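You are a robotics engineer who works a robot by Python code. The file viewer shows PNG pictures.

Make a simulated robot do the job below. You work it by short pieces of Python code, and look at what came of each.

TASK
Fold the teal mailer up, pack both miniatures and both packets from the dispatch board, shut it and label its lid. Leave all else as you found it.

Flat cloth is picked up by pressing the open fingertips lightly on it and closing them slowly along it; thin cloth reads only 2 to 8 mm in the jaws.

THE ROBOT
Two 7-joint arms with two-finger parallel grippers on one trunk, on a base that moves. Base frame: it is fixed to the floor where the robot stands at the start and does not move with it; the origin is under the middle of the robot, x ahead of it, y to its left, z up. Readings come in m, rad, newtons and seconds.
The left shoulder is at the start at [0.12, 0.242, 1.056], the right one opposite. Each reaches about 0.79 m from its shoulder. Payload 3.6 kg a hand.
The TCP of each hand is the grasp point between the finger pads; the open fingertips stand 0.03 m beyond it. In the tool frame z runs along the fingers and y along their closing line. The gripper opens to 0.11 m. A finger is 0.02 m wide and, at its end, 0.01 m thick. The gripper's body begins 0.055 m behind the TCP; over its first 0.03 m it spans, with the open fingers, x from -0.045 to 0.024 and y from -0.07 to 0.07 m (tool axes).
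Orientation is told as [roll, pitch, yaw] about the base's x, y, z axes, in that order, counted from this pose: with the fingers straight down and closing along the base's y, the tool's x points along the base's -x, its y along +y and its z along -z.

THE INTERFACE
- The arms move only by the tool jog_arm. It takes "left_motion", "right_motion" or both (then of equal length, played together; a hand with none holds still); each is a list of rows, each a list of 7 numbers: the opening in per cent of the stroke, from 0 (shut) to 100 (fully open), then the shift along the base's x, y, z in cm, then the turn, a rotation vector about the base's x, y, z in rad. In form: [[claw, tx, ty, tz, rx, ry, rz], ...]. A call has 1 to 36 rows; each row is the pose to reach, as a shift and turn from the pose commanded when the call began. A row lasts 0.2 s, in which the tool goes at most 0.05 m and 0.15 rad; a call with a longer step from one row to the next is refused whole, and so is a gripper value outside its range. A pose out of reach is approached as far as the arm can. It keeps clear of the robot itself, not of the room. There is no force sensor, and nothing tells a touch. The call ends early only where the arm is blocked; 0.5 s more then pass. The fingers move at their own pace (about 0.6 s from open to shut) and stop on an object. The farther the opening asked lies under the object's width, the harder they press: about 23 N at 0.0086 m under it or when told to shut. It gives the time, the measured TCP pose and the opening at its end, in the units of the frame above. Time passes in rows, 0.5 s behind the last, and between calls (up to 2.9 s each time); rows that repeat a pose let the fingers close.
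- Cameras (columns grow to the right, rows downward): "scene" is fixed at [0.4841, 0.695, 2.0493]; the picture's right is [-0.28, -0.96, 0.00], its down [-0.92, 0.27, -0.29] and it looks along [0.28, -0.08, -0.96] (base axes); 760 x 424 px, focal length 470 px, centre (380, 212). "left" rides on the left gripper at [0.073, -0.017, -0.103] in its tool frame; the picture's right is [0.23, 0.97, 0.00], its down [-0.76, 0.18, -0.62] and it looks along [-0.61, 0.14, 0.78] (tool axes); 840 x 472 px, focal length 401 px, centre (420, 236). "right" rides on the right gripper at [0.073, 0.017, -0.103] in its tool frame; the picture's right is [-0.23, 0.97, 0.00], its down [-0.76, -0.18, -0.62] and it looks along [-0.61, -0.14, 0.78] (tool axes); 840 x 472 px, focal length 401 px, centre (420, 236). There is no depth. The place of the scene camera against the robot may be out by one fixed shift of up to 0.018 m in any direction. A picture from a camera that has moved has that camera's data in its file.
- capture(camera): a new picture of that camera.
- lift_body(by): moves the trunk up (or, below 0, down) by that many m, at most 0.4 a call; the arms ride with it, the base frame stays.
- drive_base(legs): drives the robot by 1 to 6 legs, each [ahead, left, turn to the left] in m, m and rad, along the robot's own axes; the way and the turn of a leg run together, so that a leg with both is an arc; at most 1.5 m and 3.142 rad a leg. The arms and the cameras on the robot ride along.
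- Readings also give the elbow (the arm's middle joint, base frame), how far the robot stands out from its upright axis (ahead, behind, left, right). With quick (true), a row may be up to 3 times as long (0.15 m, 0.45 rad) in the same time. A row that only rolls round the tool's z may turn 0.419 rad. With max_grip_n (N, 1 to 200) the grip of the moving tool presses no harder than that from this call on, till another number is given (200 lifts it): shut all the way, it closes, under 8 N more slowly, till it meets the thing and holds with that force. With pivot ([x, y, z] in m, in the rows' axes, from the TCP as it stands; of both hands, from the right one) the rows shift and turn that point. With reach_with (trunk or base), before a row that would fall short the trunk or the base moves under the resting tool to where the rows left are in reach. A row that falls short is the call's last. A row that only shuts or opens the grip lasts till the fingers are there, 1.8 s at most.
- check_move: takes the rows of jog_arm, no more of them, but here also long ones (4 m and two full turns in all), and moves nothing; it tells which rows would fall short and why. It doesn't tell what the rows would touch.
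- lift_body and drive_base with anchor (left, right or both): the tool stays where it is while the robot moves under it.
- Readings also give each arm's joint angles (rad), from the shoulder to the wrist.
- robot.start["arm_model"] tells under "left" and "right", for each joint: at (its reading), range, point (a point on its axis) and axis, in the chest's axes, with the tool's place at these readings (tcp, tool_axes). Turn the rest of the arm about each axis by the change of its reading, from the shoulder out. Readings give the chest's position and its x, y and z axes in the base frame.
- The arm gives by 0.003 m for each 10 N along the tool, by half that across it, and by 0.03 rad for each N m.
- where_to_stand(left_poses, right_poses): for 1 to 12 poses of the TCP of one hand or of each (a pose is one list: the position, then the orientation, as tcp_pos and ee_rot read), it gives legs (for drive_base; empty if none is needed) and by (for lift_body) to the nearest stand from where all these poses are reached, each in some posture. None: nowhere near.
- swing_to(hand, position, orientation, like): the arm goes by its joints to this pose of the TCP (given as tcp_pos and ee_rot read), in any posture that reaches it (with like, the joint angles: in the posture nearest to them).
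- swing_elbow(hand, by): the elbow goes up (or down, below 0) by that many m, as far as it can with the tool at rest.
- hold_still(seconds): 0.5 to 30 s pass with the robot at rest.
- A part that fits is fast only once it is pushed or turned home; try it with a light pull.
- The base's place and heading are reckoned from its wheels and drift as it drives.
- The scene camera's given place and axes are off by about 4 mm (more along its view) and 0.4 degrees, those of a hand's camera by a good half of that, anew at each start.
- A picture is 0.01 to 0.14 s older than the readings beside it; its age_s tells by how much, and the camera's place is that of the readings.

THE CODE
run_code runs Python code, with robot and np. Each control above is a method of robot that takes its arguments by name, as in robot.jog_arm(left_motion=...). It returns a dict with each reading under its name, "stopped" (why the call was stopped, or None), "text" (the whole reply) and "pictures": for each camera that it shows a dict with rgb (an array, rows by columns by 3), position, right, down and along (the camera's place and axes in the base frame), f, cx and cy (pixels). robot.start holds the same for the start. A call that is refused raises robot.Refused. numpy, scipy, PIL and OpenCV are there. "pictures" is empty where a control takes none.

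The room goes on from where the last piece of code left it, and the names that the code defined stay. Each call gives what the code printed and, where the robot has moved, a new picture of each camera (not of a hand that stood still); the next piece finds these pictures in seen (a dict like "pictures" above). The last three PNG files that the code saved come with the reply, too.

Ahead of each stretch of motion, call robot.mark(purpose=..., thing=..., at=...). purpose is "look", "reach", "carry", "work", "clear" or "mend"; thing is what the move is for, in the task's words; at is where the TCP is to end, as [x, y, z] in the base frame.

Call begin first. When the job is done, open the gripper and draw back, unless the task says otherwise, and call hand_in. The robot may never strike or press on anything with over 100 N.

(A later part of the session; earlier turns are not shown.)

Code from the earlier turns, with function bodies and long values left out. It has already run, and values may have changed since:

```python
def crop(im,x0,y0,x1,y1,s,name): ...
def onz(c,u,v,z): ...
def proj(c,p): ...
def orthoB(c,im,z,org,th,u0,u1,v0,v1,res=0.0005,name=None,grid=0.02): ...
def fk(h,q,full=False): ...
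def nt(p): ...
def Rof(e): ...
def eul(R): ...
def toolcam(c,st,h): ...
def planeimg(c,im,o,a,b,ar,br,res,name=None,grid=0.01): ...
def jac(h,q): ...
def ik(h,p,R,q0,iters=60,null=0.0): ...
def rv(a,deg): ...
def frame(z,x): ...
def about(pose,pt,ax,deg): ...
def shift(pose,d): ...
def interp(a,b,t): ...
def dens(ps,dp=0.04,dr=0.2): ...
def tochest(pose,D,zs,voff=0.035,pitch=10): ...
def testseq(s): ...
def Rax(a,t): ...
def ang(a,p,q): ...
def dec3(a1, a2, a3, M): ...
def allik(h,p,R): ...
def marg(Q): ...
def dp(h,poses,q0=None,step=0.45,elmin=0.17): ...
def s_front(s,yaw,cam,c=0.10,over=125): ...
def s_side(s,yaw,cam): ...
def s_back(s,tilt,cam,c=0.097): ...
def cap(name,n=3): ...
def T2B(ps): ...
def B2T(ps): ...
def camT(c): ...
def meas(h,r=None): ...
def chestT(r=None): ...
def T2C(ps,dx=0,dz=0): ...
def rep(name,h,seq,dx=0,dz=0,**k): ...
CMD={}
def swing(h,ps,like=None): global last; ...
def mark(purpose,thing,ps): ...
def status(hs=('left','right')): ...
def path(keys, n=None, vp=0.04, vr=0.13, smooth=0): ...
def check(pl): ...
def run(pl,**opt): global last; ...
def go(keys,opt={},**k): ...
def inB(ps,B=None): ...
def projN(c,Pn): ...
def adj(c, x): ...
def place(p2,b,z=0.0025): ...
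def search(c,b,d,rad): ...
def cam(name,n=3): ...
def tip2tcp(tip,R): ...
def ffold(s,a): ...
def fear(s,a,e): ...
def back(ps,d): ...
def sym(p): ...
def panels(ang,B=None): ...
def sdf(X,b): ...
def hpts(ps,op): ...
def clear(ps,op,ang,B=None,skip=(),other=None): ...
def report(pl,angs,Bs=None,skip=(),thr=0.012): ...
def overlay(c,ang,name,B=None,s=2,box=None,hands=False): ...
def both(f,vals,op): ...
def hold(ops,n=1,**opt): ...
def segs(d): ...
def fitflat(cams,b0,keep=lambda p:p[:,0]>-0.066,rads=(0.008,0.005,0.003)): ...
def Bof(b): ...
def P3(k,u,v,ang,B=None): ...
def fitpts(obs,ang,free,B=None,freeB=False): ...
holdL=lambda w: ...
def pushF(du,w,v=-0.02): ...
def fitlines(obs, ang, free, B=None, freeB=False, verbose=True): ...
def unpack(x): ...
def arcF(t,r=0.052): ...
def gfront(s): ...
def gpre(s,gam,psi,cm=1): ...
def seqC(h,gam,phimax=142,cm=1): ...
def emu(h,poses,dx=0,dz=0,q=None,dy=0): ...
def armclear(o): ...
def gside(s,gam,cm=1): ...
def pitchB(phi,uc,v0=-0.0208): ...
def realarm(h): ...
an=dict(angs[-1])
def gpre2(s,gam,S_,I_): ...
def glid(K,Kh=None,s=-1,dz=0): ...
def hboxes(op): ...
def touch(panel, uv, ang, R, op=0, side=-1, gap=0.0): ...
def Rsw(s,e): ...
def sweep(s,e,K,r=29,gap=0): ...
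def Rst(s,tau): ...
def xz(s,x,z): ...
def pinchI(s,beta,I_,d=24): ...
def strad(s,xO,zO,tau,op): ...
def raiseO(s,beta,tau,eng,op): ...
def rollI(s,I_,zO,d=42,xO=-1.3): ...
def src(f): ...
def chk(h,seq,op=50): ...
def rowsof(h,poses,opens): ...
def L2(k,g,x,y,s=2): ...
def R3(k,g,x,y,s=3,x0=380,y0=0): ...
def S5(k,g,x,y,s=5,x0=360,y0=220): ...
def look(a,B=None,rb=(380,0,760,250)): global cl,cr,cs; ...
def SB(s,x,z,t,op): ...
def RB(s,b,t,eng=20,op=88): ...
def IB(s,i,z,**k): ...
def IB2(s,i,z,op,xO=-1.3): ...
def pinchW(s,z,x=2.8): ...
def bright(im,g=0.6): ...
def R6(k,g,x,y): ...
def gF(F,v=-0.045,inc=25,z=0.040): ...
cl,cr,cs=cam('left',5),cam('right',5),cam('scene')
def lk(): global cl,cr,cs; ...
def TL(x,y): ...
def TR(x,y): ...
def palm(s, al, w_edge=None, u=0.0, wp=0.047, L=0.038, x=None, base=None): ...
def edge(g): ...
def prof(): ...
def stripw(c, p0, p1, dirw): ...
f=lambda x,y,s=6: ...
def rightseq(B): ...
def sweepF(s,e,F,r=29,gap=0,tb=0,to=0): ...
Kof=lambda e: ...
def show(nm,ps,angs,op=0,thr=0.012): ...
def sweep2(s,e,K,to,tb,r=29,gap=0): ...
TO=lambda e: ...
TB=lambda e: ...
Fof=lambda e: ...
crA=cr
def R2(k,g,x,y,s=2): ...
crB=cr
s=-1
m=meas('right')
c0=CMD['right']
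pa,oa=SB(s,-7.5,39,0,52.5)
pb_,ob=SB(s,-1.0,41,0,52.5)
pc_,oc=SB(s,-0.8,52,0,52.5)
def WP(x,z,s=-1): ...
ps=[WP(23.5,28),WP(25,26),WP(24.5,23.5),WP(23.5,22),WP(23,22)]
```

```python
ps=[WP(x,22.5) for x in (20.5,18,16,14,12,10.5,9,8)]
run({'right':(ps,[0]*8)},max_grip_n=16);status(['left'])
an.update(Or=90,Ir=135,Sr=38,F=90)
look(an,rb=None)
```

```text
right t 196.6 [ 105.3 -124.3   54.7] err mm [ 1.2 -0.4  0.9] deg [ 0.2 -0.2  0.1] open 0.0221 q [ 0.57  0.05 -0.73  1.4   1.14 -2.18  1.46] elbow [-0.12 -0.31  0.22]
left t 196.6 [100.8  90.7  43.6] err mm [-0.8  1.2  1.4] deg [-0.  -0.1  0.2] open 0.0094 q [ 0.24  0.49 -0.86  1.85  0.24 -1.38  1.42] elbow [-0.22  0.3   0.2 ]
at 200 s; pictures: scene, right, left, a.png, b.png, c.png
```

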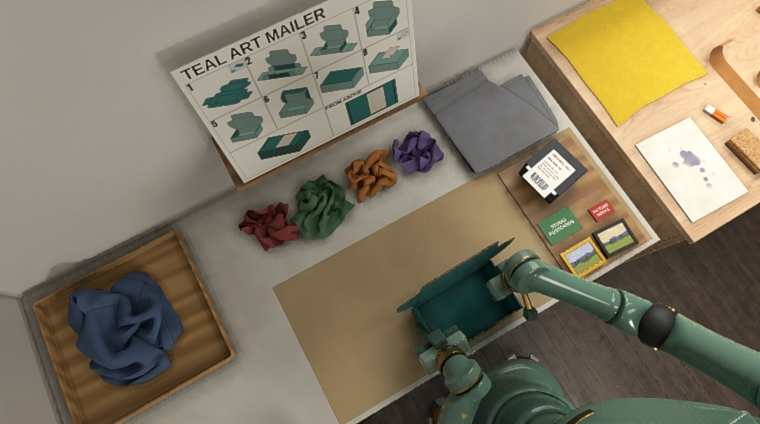

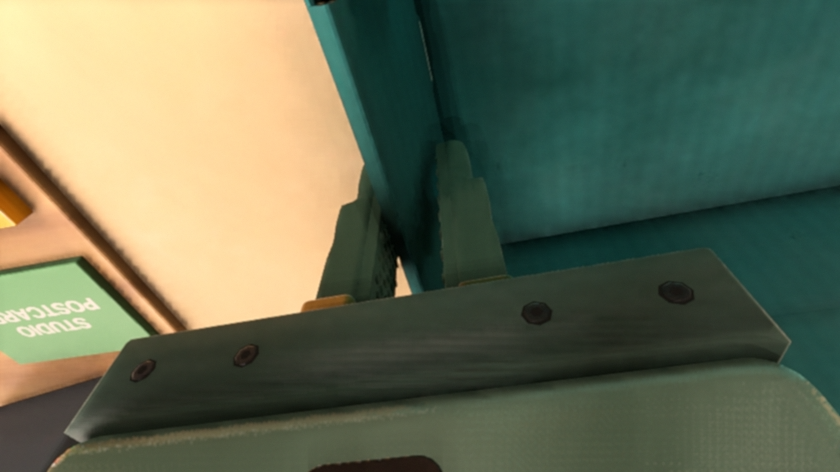

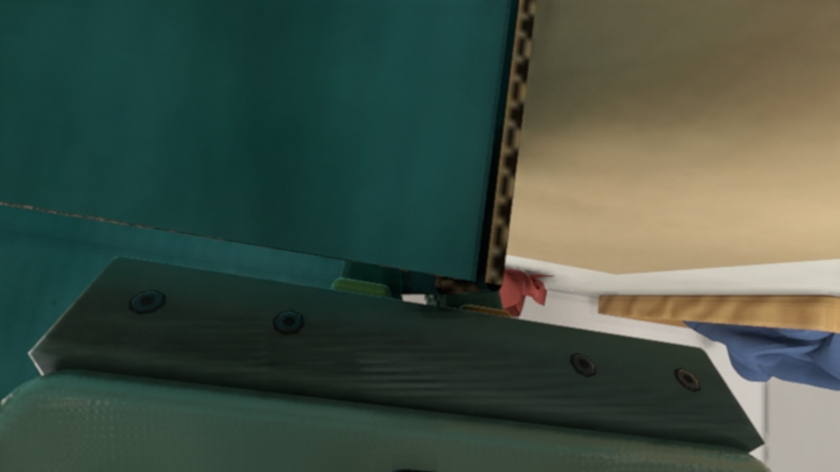

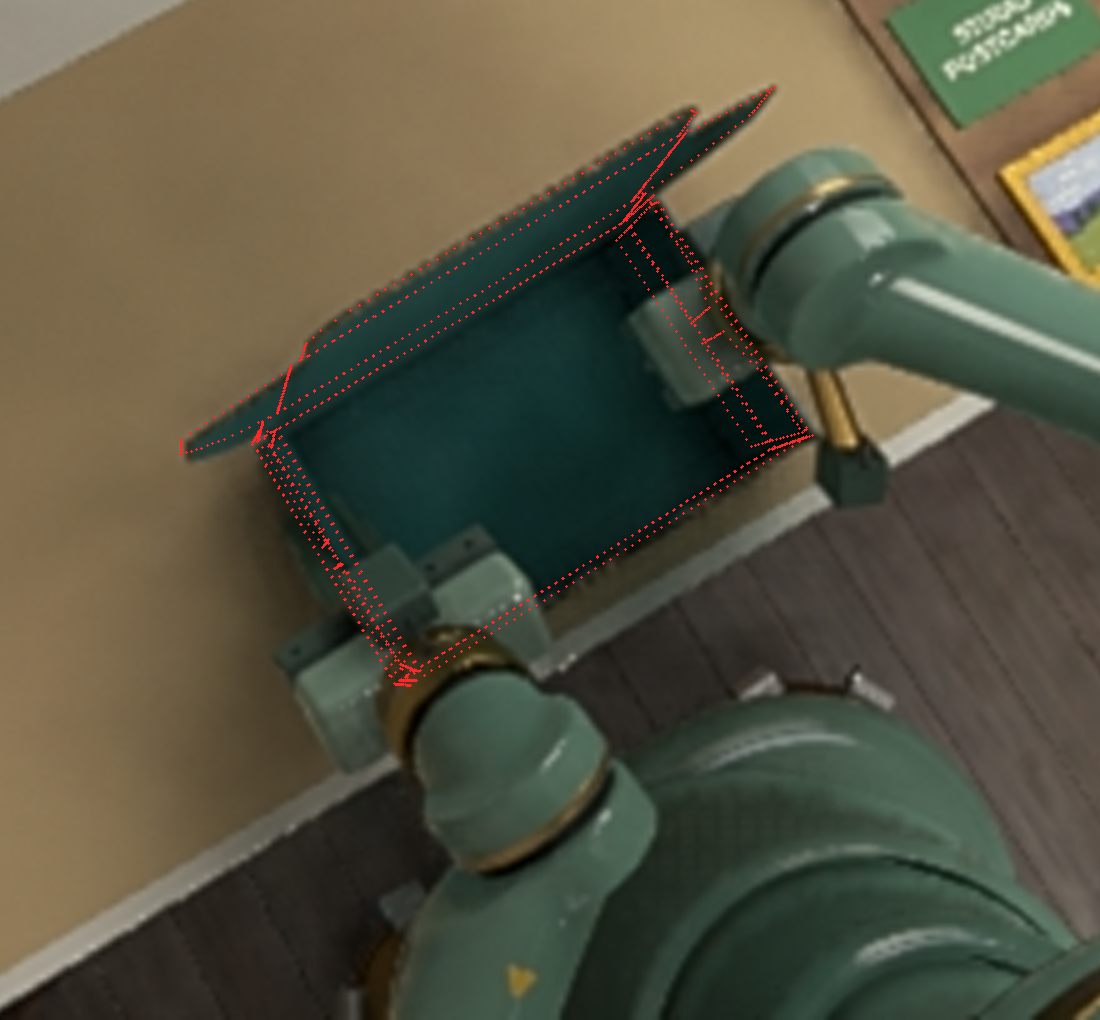

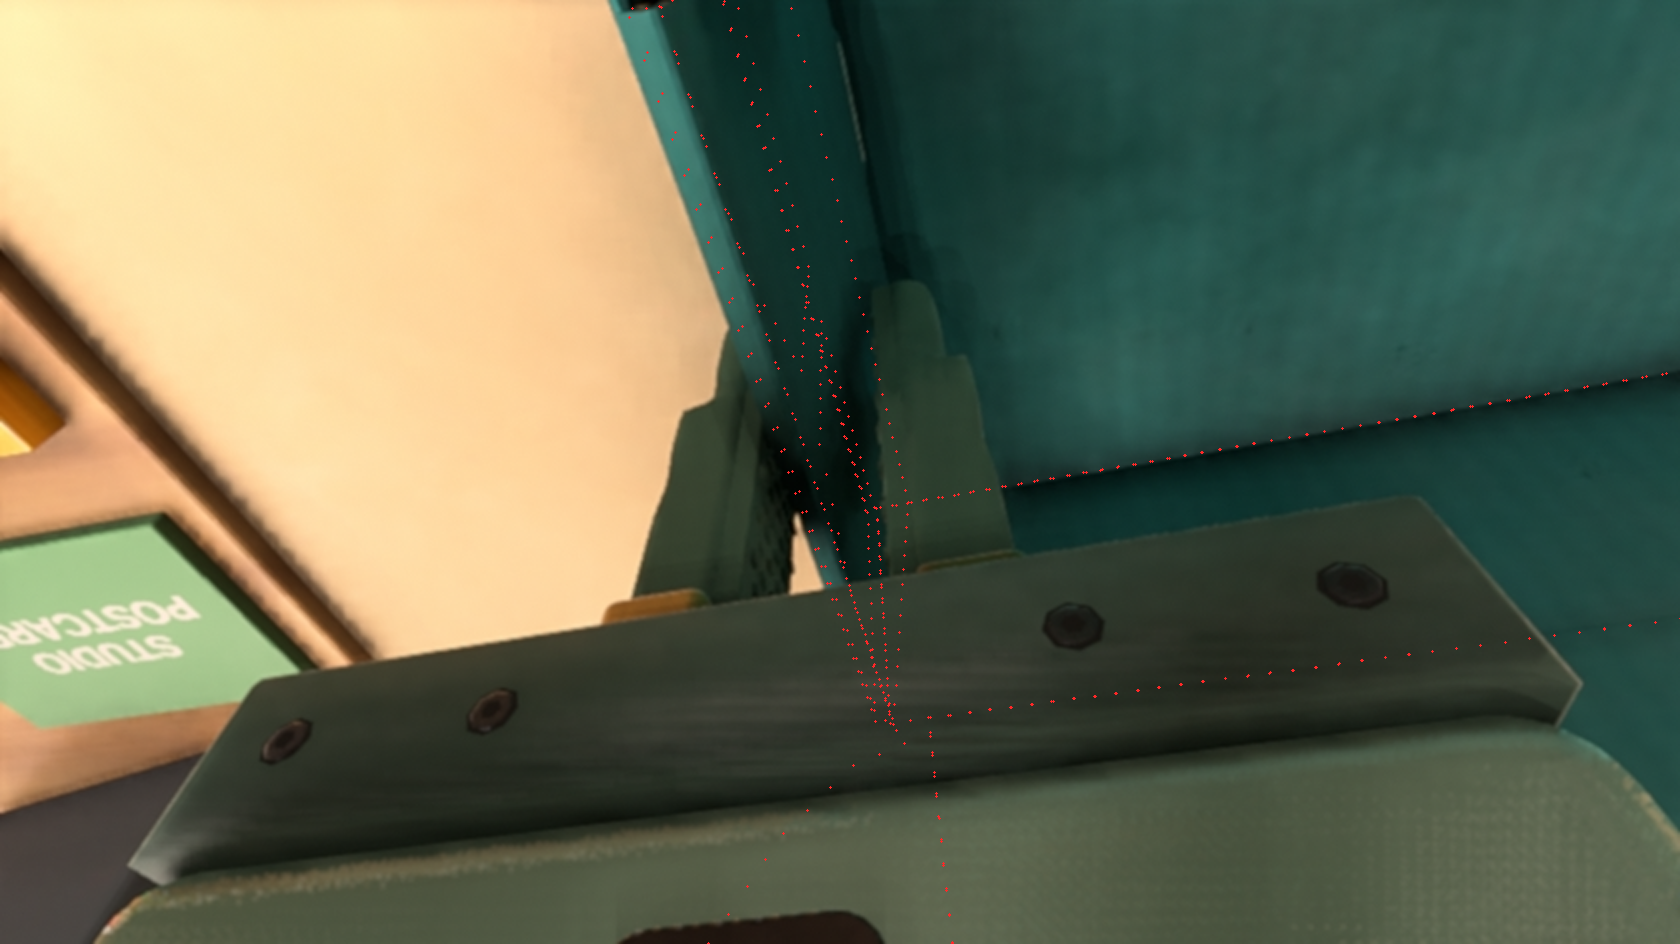

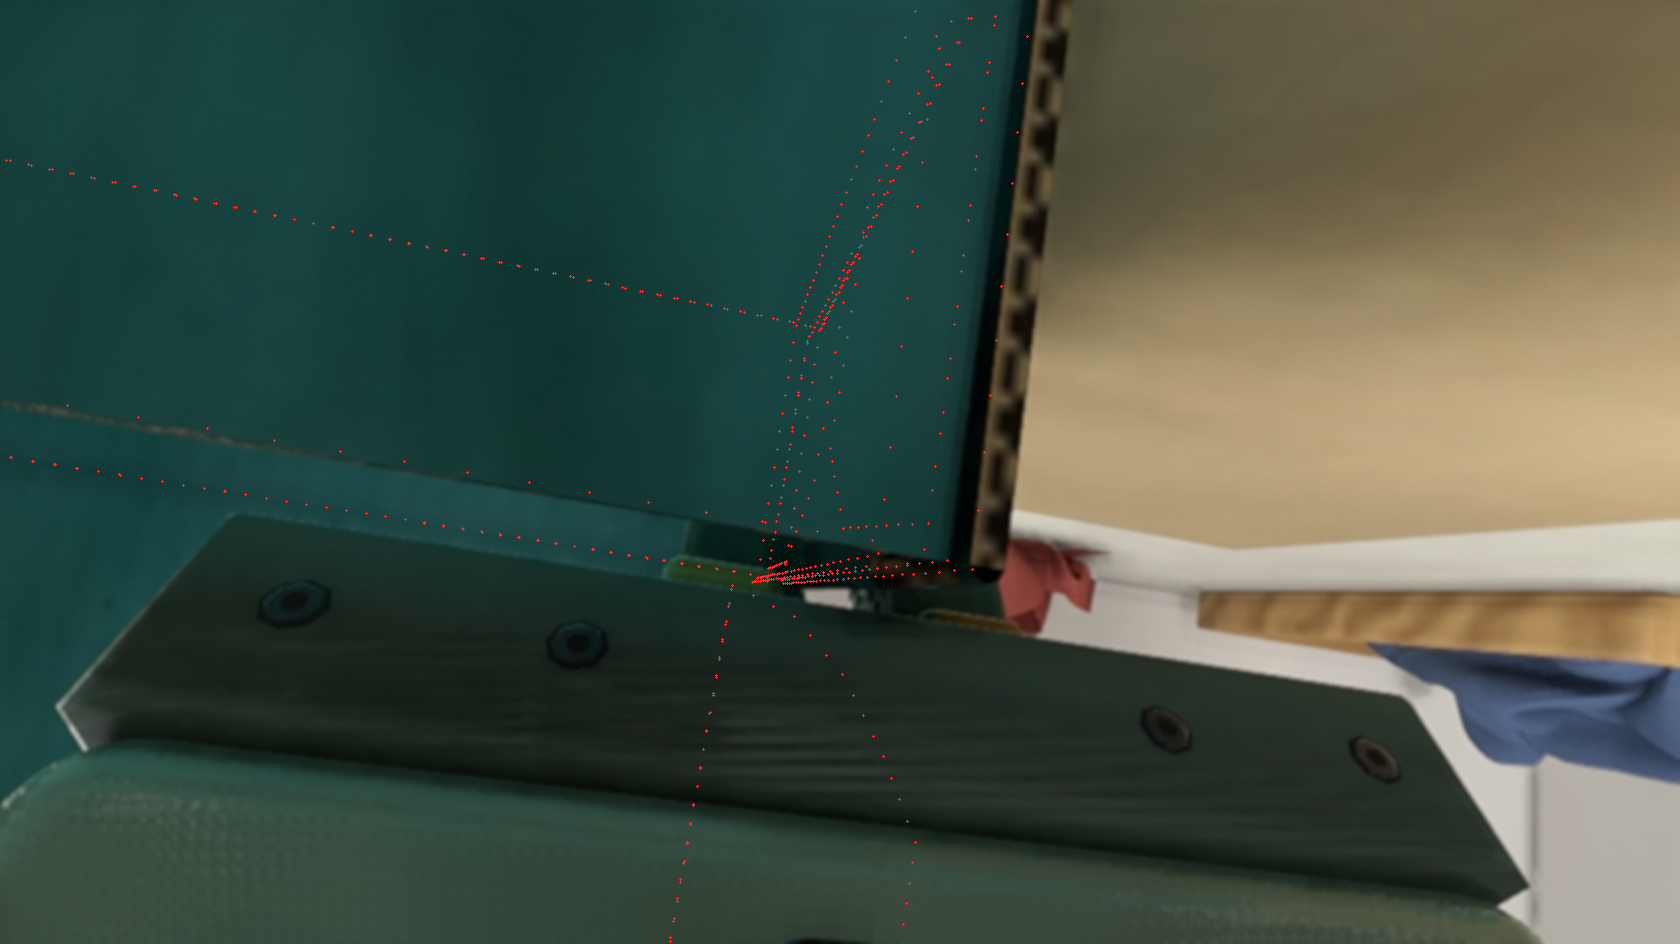

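```python
an.update(Sr=25,Ir=163)
look(an,rb=None)
```

```text
at 200 s; pictures: a.png, b.png, c.png
```

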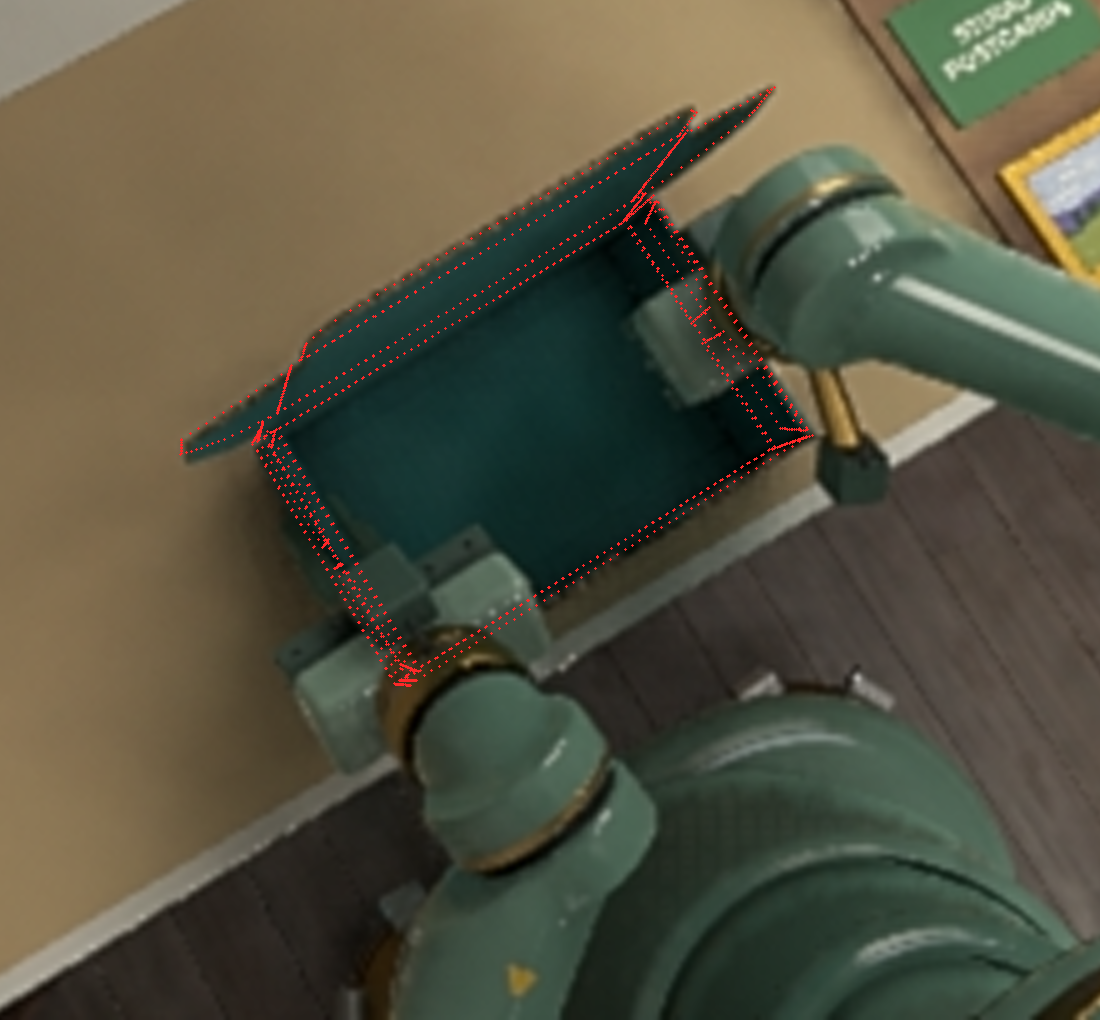

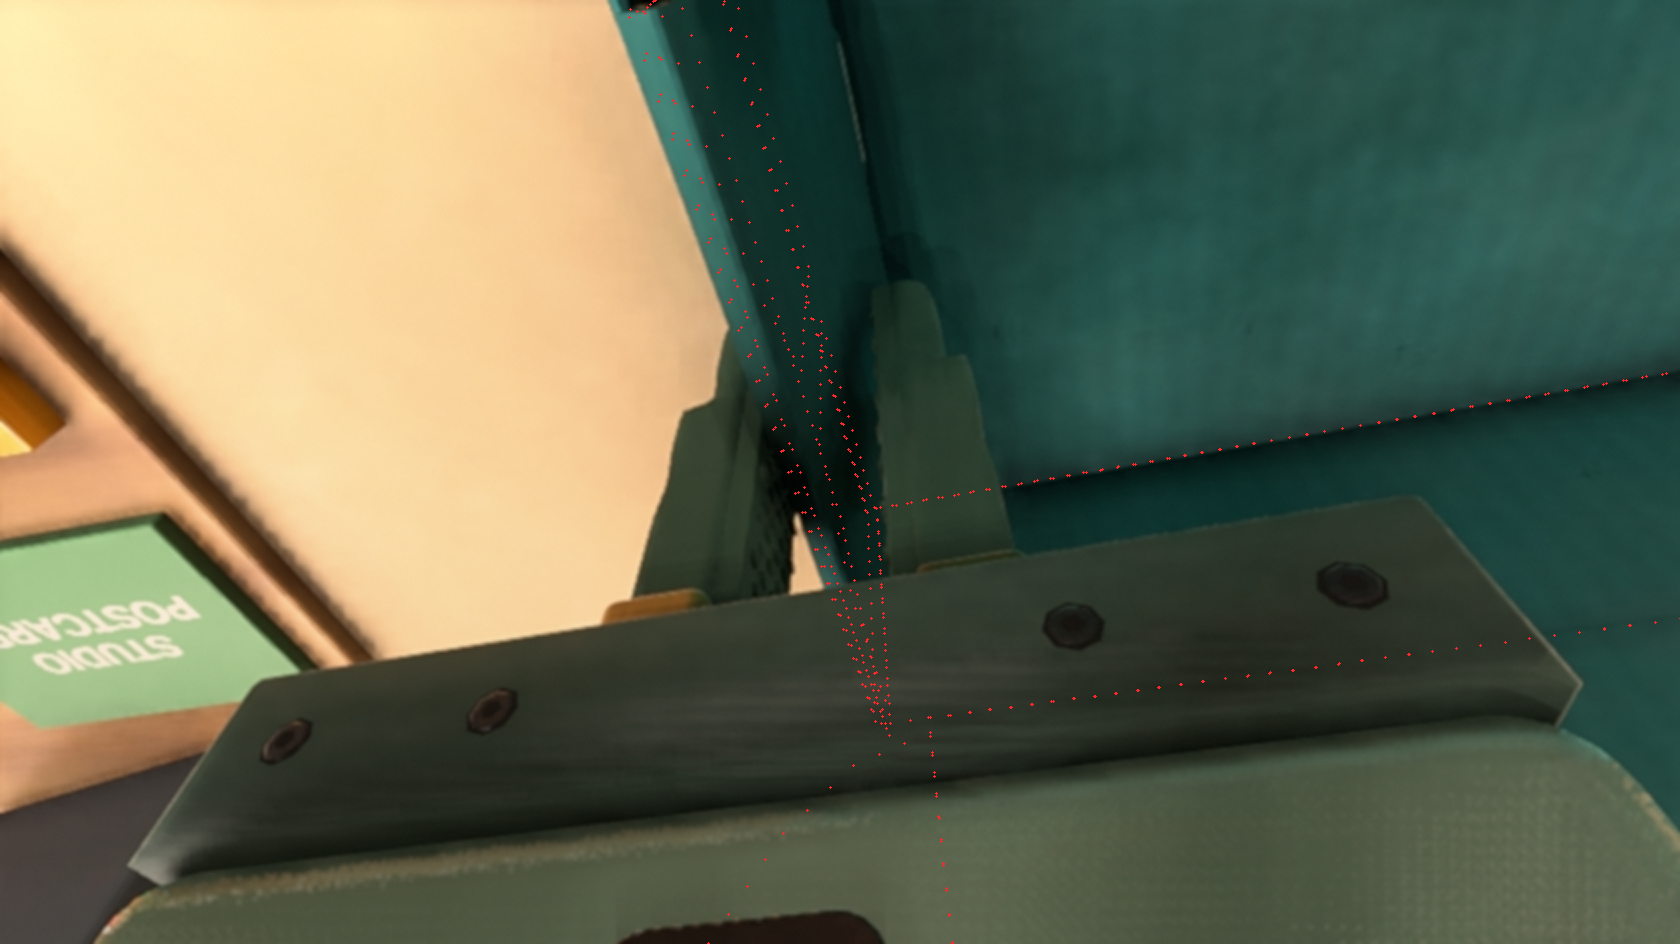

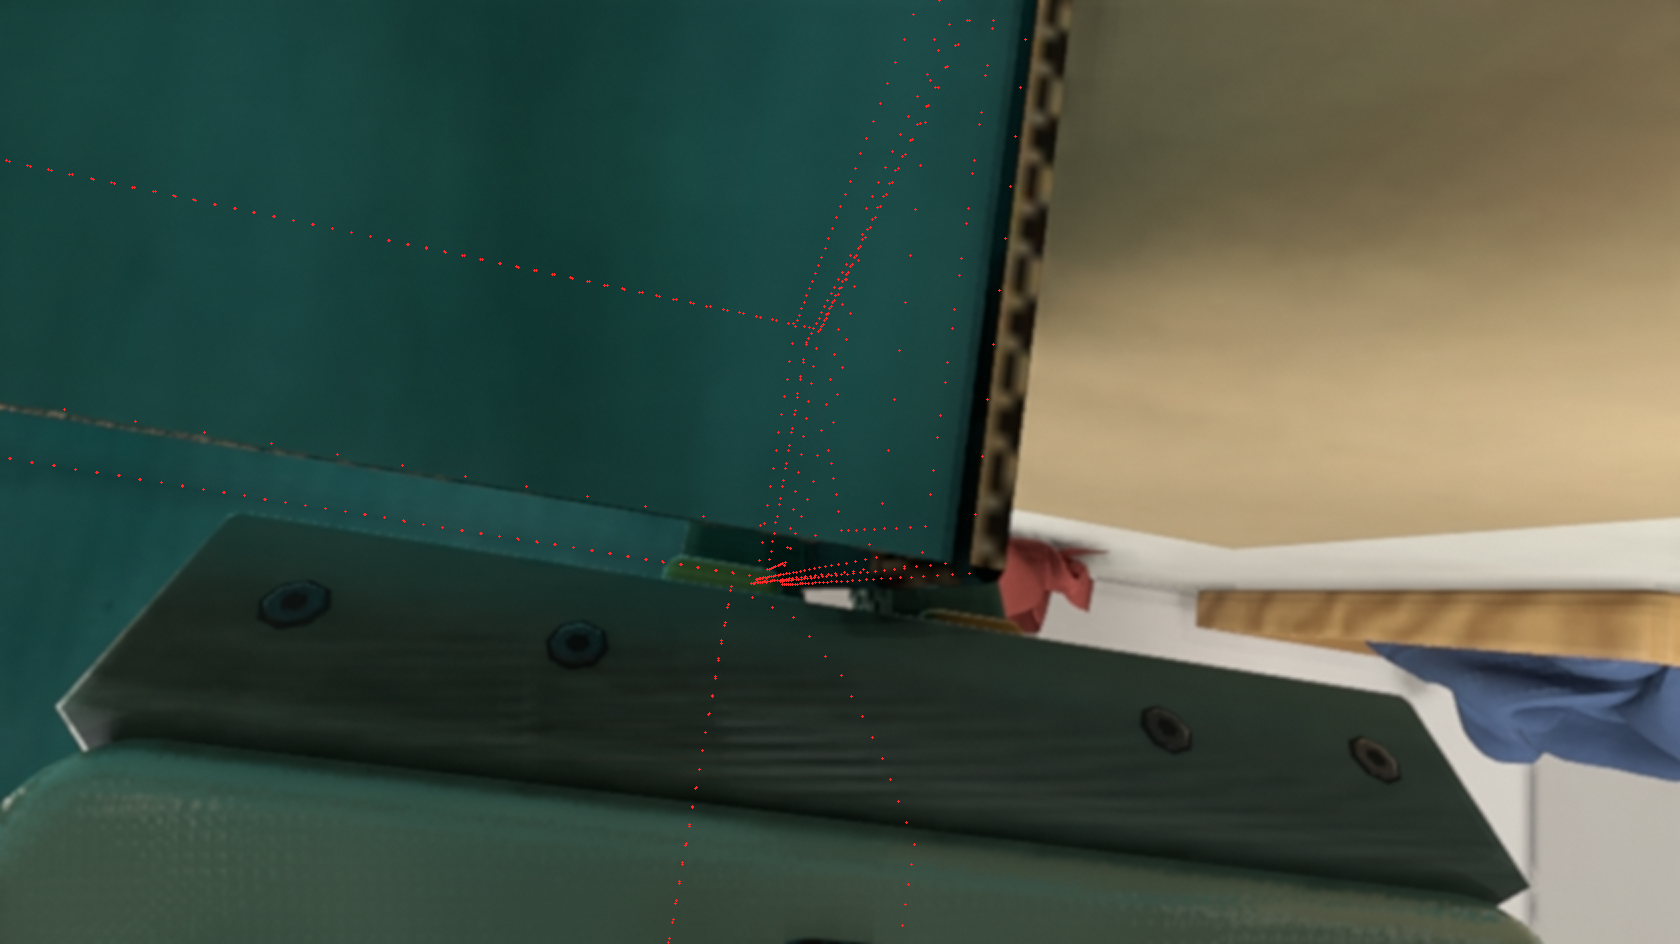

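```python
mark('work','right side wall of the teal mailer',WP(4,22))
run({'right':([WP(7,22.4),WP(6,22.3),WP(5,22.2),WP(4.5,22.1),WP(4.5,22.1),WP(4.5,22.1)],[0]*6)},max_grip_n=20)
lk()
crop(bright(cr['rgb']),240,0,560,320,4,'a.png')
```

```text
right t 201.3 [ 104.3 -128.7   53.1] err mm [ 0.1 -1.3 -0.3] deg [ 0.2 -0.3  0.2] open 0.0104 q [ 0.56  0.06 -0.73  1.41  1.14 -2.18  1.45] elbow [-0.12 -0.31  0.22]
at 202 s; pictures: scene, right, a.png
```

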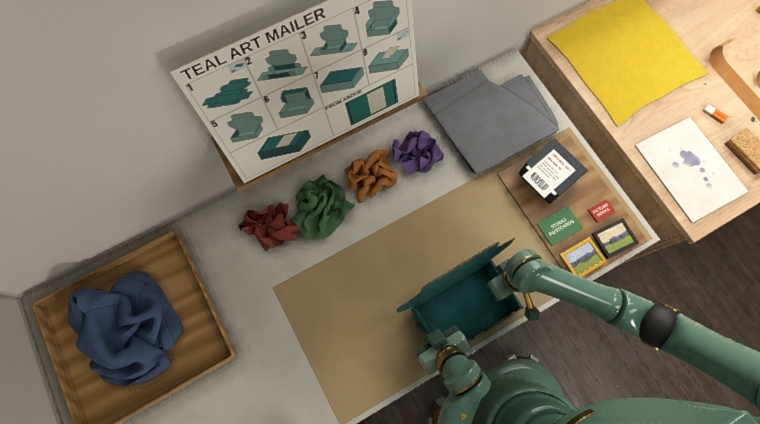

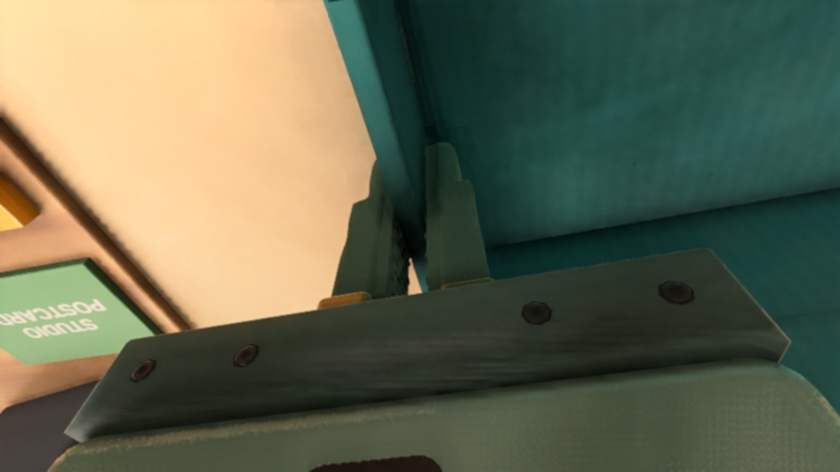

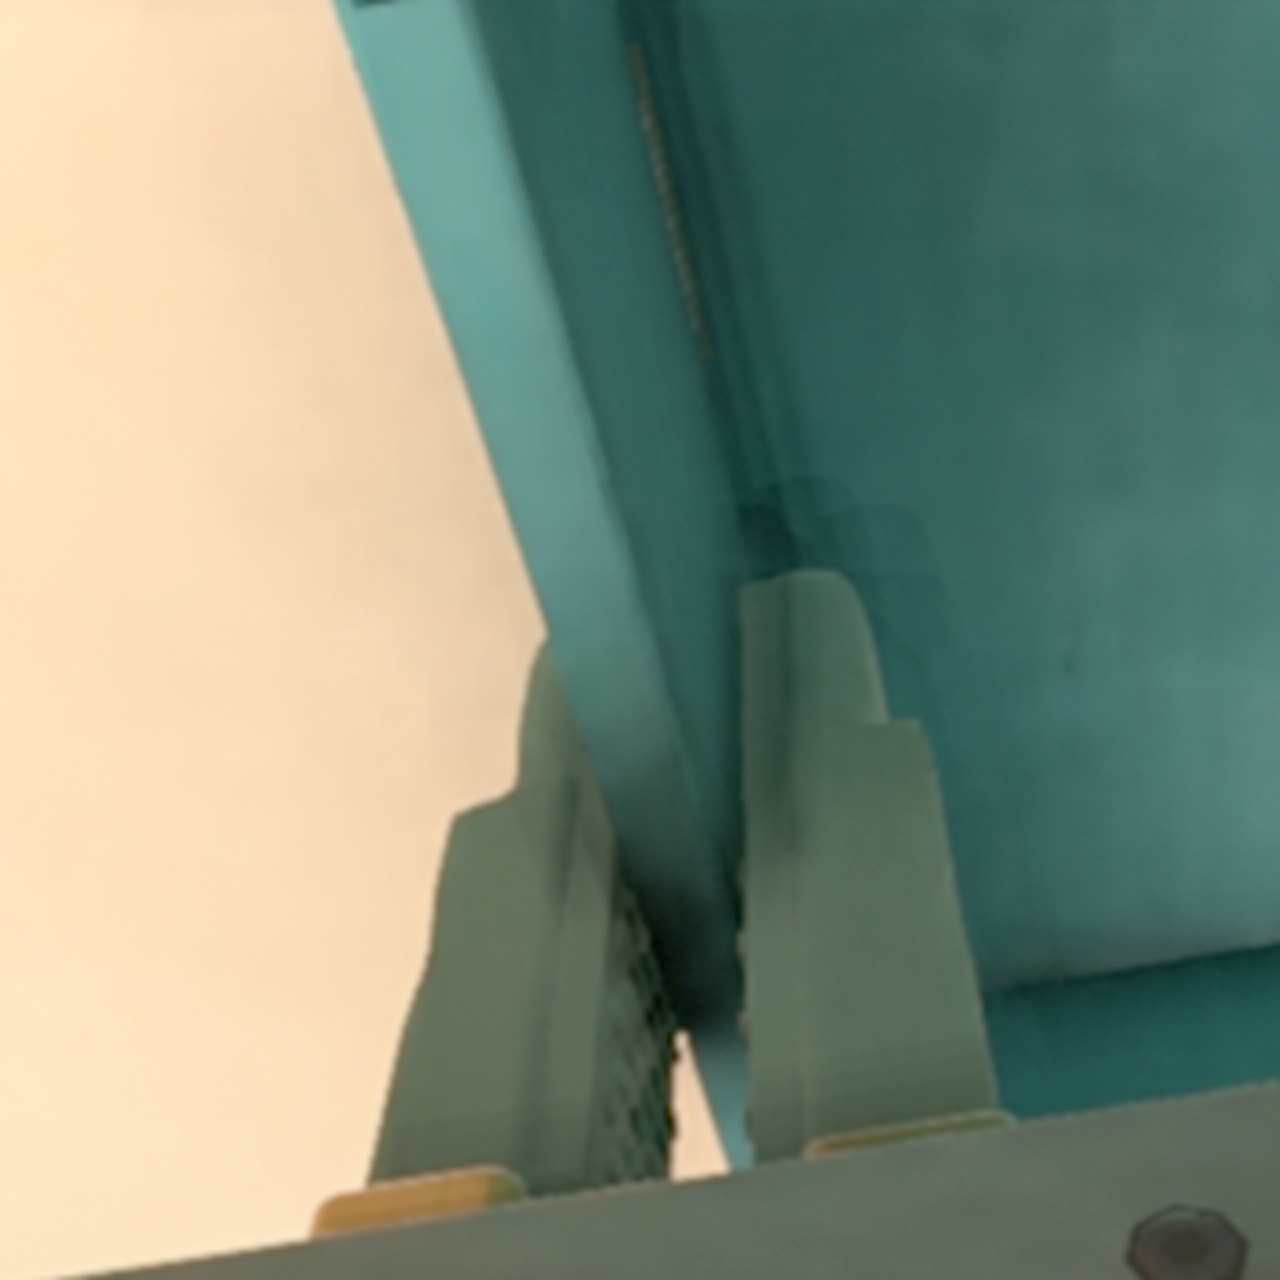

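```python
b0=WP(3.5,22)
seq=[palm(-1,0,base=b0,wp=0.049,L=0.036),palm(-1,14,base=b0,wp=0.049,L=0.036,u=0.002),palm(-1,28,base=b0,wp=0.049,L=0.036,u=0.002),palm(-1,42,0.0665,base=b0,wp=0.049,u=0.002)]
for s_ in [CMD['right']]+seq: print((s_[0]*1000).round(1),(edge(s_)*1000).round(1),((s_[0]+0.03*s_[1][:,2])*1000).round(1))
pl=path({'right':[(s_,0) for s_ in seq]},vp=0.006,vr=0.09)
an.update(Sr=60,Ir=120)
report(pl,an,skip=('Or','Sr','Ir','EFr','EKr'))
check(pl)
print((edge(CMD['left'])*1000).round(1),(edge(meas('left'))*1000).round(1))
```

```text
[ 104.2 -127.4   53.4] [  80.2 -127.8  108.4] [ 104.2 -127.4   23.4]
[ 104.2 -128.4   43. ] [  80.2 -128.8   98. ] [ 104.2 -128.4   13. ]
[ 107.7 -128.3   43.2] [  71.1 -128.9   90.7] [ 114.9 -128.2   14.1]
[ 109.  -128.3   43.7] [  62. -129.   81.] [ 123.1 -128.1   17.2]
[ 111.6 -128.3   41.7] [  56.9 -129.1   66.5] [ 131.6 -127.9   19.4]
right 12 {'base': (9.5, 'tip+', 5), 'table': (11.7, 'tip+', 5)}
every row is in reach
[46.9 88.3 67. ] [47.3 88.8 67.8]
at 202 s; pictures: scene
```

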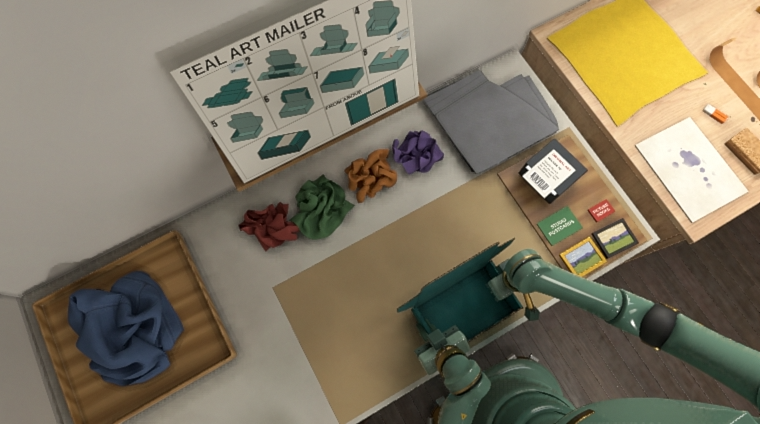

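```python
mark('work','right side wall of the teal mailer',seq[-1])
run(pl,max_grip_n=8)
print((edge(meas('right'))*1000).round(1))
lk()
crop(bright(cr['rgb']),200,100,600,400,3,'a.png')
```

```text
right t 205.2 [ 111.8 -126.6   43.2] err mm [0.2 1.6 1.5] deg [0.1 0.8 0.9] open 0.0091 q [ 0.39  0.28 -1.03  1.7   0.24 -1.48  1.5 ] elbow [-0.18 -0.37  0.19]
[  57.5 -128.4   68.8]
at 205 s; pictures: scene, right, a.png
```

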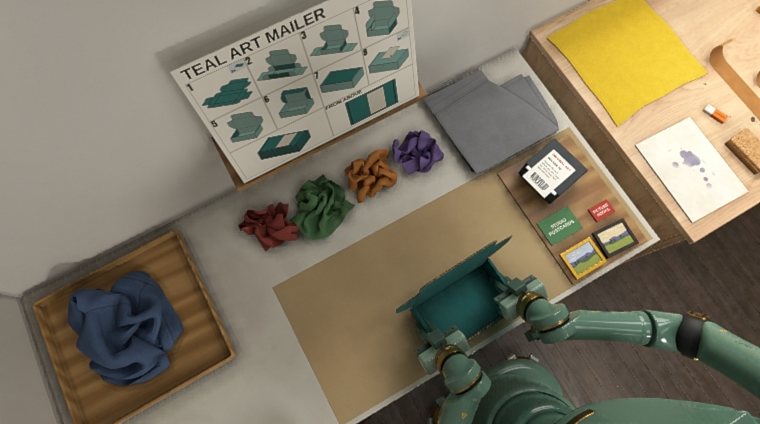

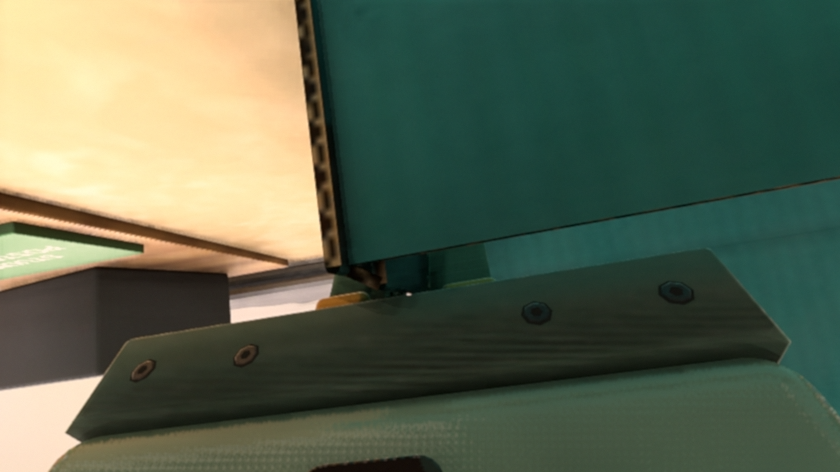

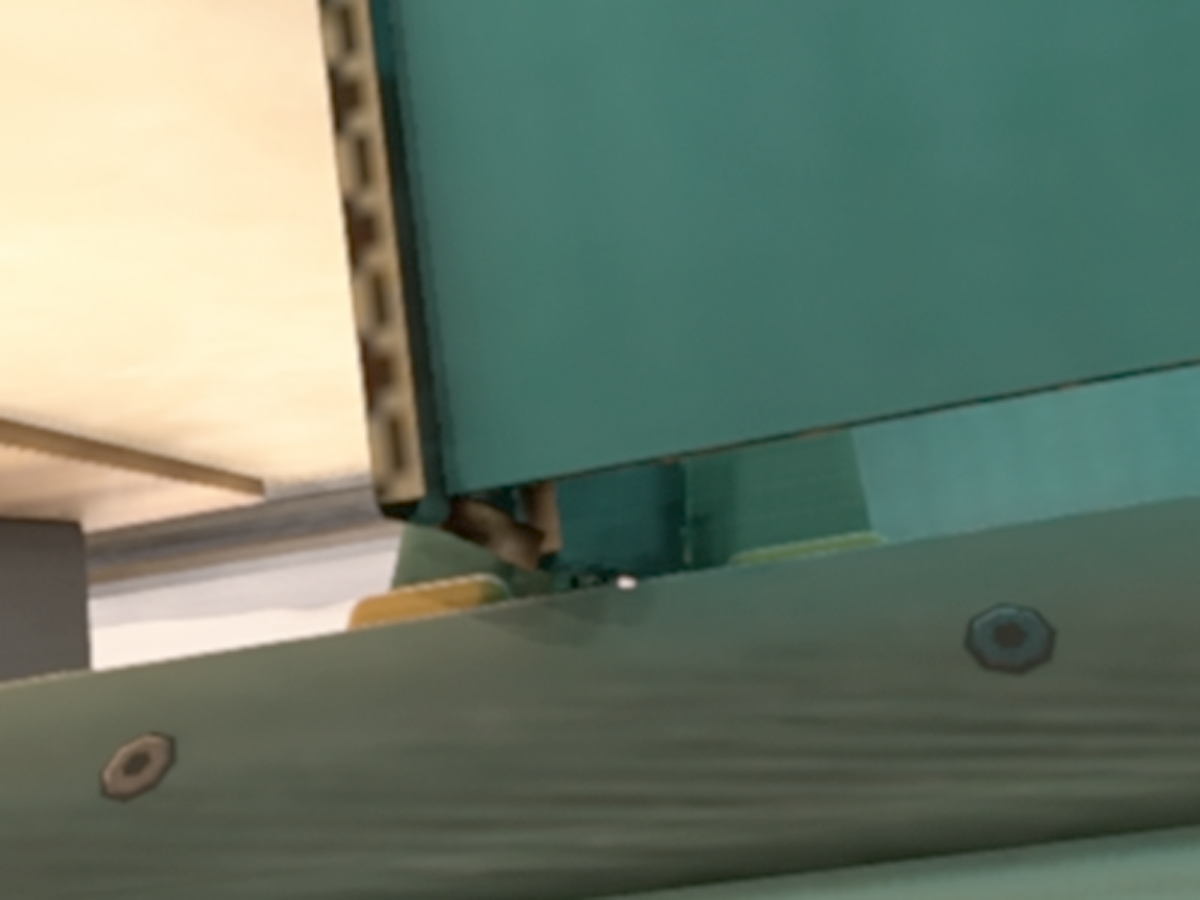

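```python
p0=CMD['right']
mark('work','tabs of the right side wall',shift(p0,[0,0,-0.003]))
run({'right':([shift(p0,[0,0.0005*k/4,-0.0022*k]) for k in (1,2,3,4)]+[shift(p0,[0,0.0005,-0.009])],[0]*5)})
print((edge(meas('right'))*1000).round(1))
lk()
crop(bright(cr['rgb']),280,220,460,320,6,'a.png')
```

```text
right t 206.2 [ 111.3 -127.6   42.9] err mm [-0.3  0.1 10.2] deg [0.3 0.5 0.9] open 0.0092 q [ 0.4   0.29 -1.05  1.68  0.24 -1.46  1.52] elbow [-0.18 -0.37  0.2 ]
[  56.8 -129.5   68.2]
at 207 s; pictures: scene, a.png
```

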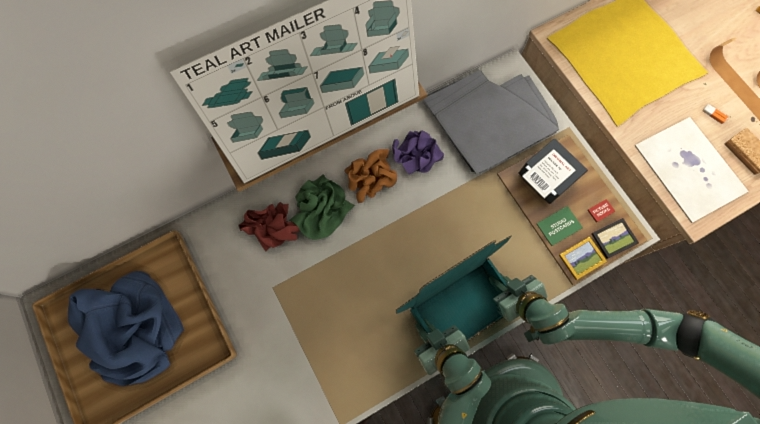

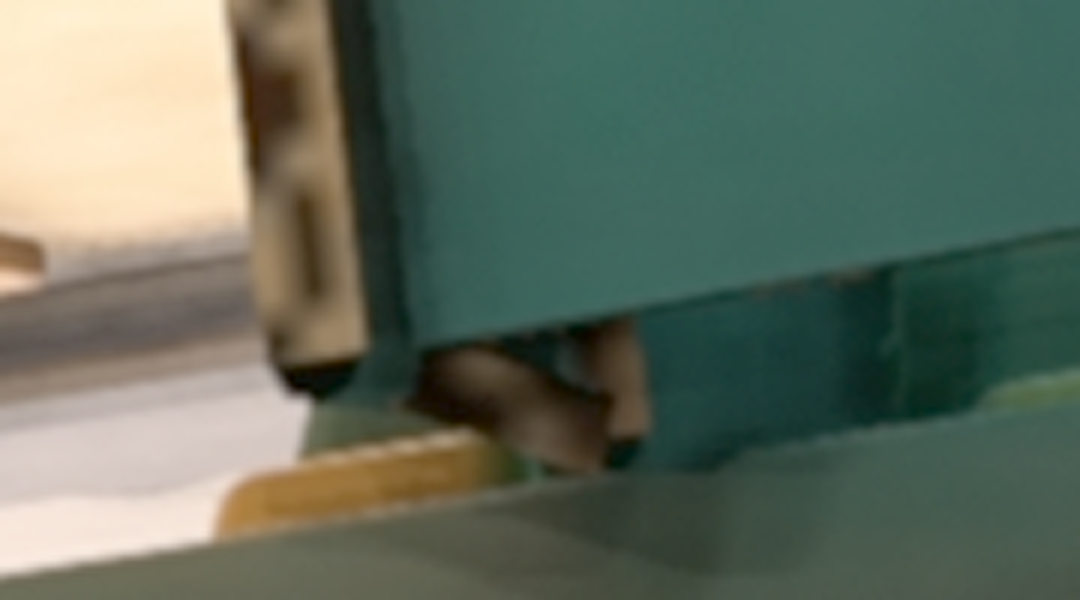

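```python
run({'right':([shift(p0,[0,0.0005,-0.005]),shift(p0,[0,0.0005,-0.002])]+[shift(p0,[0,0.0005,-0.002])]*3,[0]*5)},max_grip_n=24)
print((edge(meas('right'))*1000).round(1))
lk()
crop(bright(cr['rgb']),280,220,460,320,6,'a.png')
```

```text
right t 207.7 [ 111.2 -127.6   42.8] err mm [-0.4  0.1  3.1] deg [0.1 0.4 0.9] open 0.0087 q [ 0.4   0.29 -1.04  1.69  0.24 -1.46  1.52] elbow [-0.18 -0.37  0.2 ]
[  56.7 -129.4   68. ]
at 208 s; pictures: scene, a.png
```

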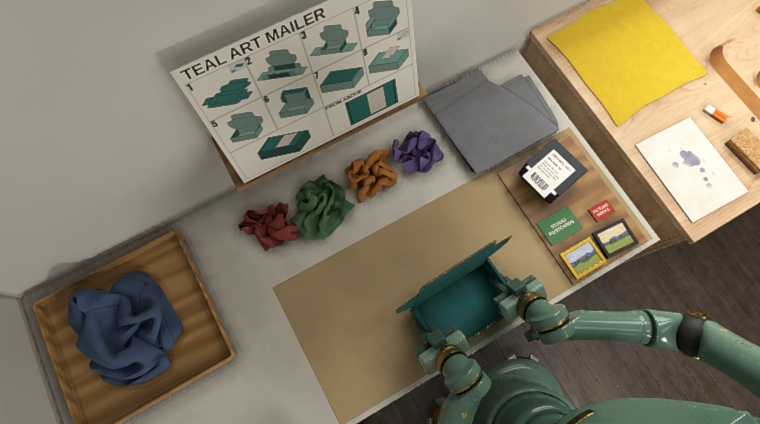

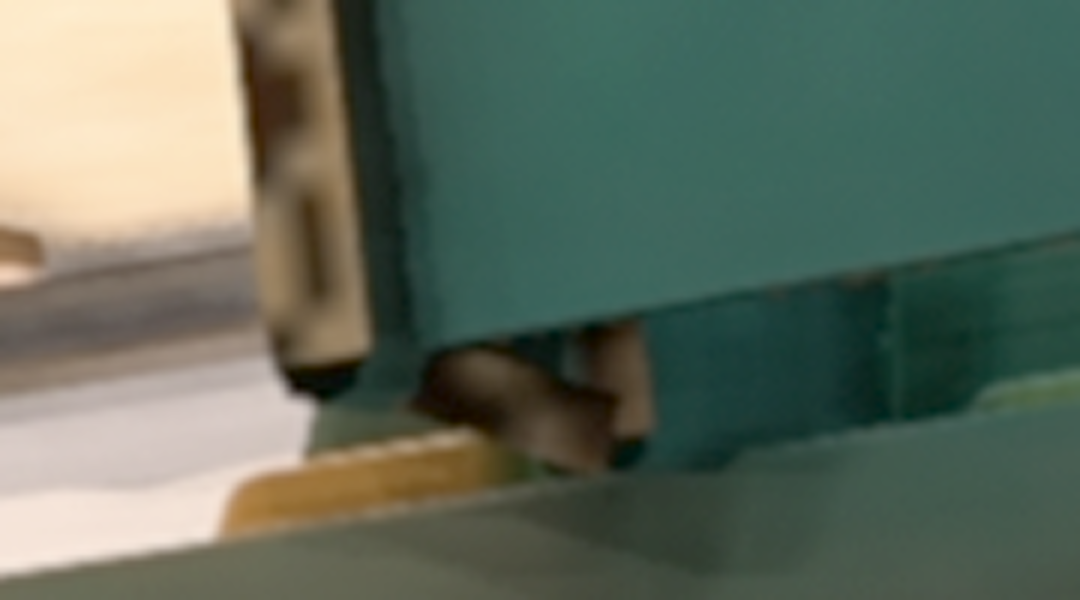

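```python
run({'right':([shift(p0,[0,0.0005,-0.005]),shift(p0,[0,0.0008,-0.008]),shift(p0,[0,0.0012,-0.011]),shift(p0,[0,0.0015,-0.013]),shift(p0,[0,0.0015,-0.013])],[0]*5)},max_grip_n=10)
print((edge(meas('right'))*1000).round(1))
lk()
crop(bright(cr['rgb']),280,220,460,320,6,'a.png')
```

```text
right t 209.2 [ 111.  -127.2   38.5] err mm [-0.6 -0.4  9.8] deg [0.2 1.  0.8] open 0.0099 q [ 0.4   0.28 -1.04  1.67  0.24 -1.46  1.51] elbow [-0.17 -0.37  0.19]
[  56.8 -128.8   64.2]
at 209 s; pictures: scene, right, a.png
```

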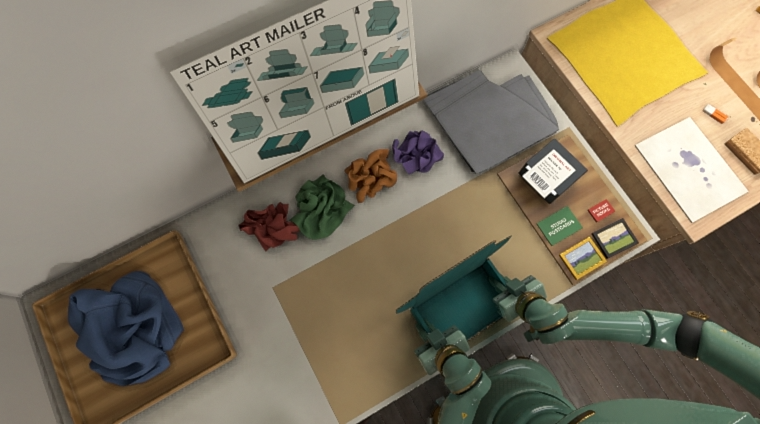

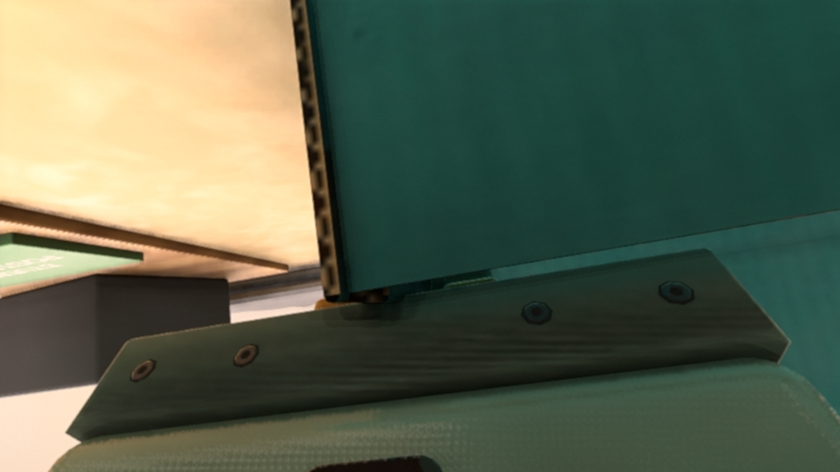

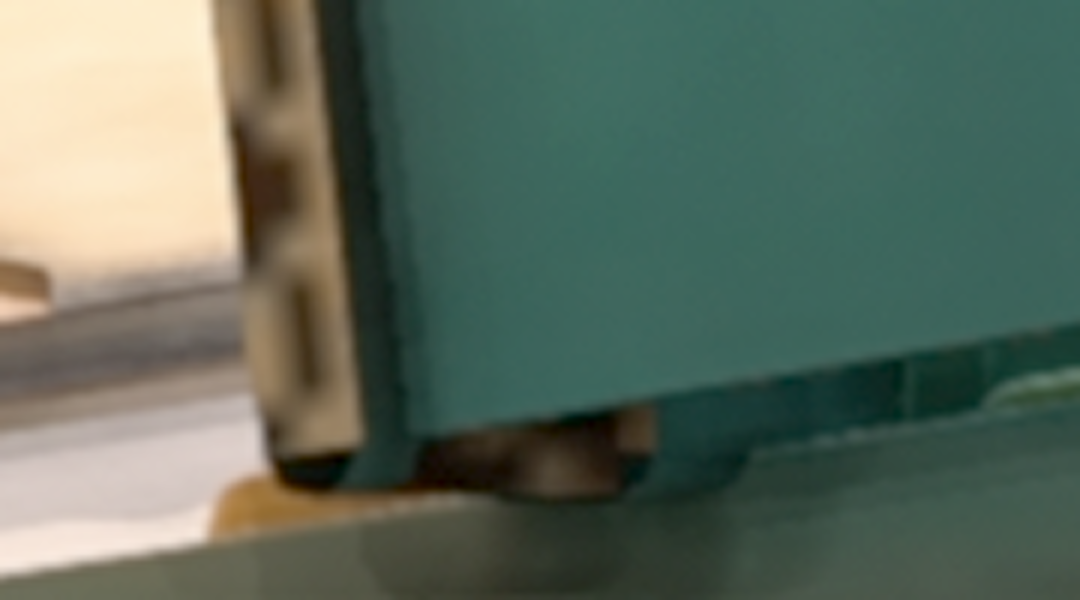

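```python
mark('clear','right side wall of the teal mailer',shift(p0,[0,0.001,0.001]))
run({'right':([shift(p0,[0,0.0012,-0.008]),shift(p0,[0,0.001,-0.003]),shift(p0,[0,0.001,0.001]),shift(p0,[0,0.001,0.002])],[0,0,22,22])},max_grip_n=200)
print((edge(meas('right'))*1000).round(1))
lk()
crop(bright(cr['rgb']),280,220,460,320,6,'a.png')
crop(bright(crA['rgb'],0.9),0,0,840,472,2,'b.png')
crop(bright(crB['rgb'],0.9),0,0,840,472,2,'c.png')
```

```text
right t 210.4 [ 112.6 -126.4   43.1] err mm [ 1.   0.9 -0.6] deg [0.1 0.  0.4] open 0.0246 q [ 0.39  0.28 -1.03  1.69  0.22 -1.47  1.52] elbow [-0.18 -0.37  0.2 ]
[  57.9 -127.7   67.9]
at 210 s; pictures: scene, right, a.png, b.png, c.png
```

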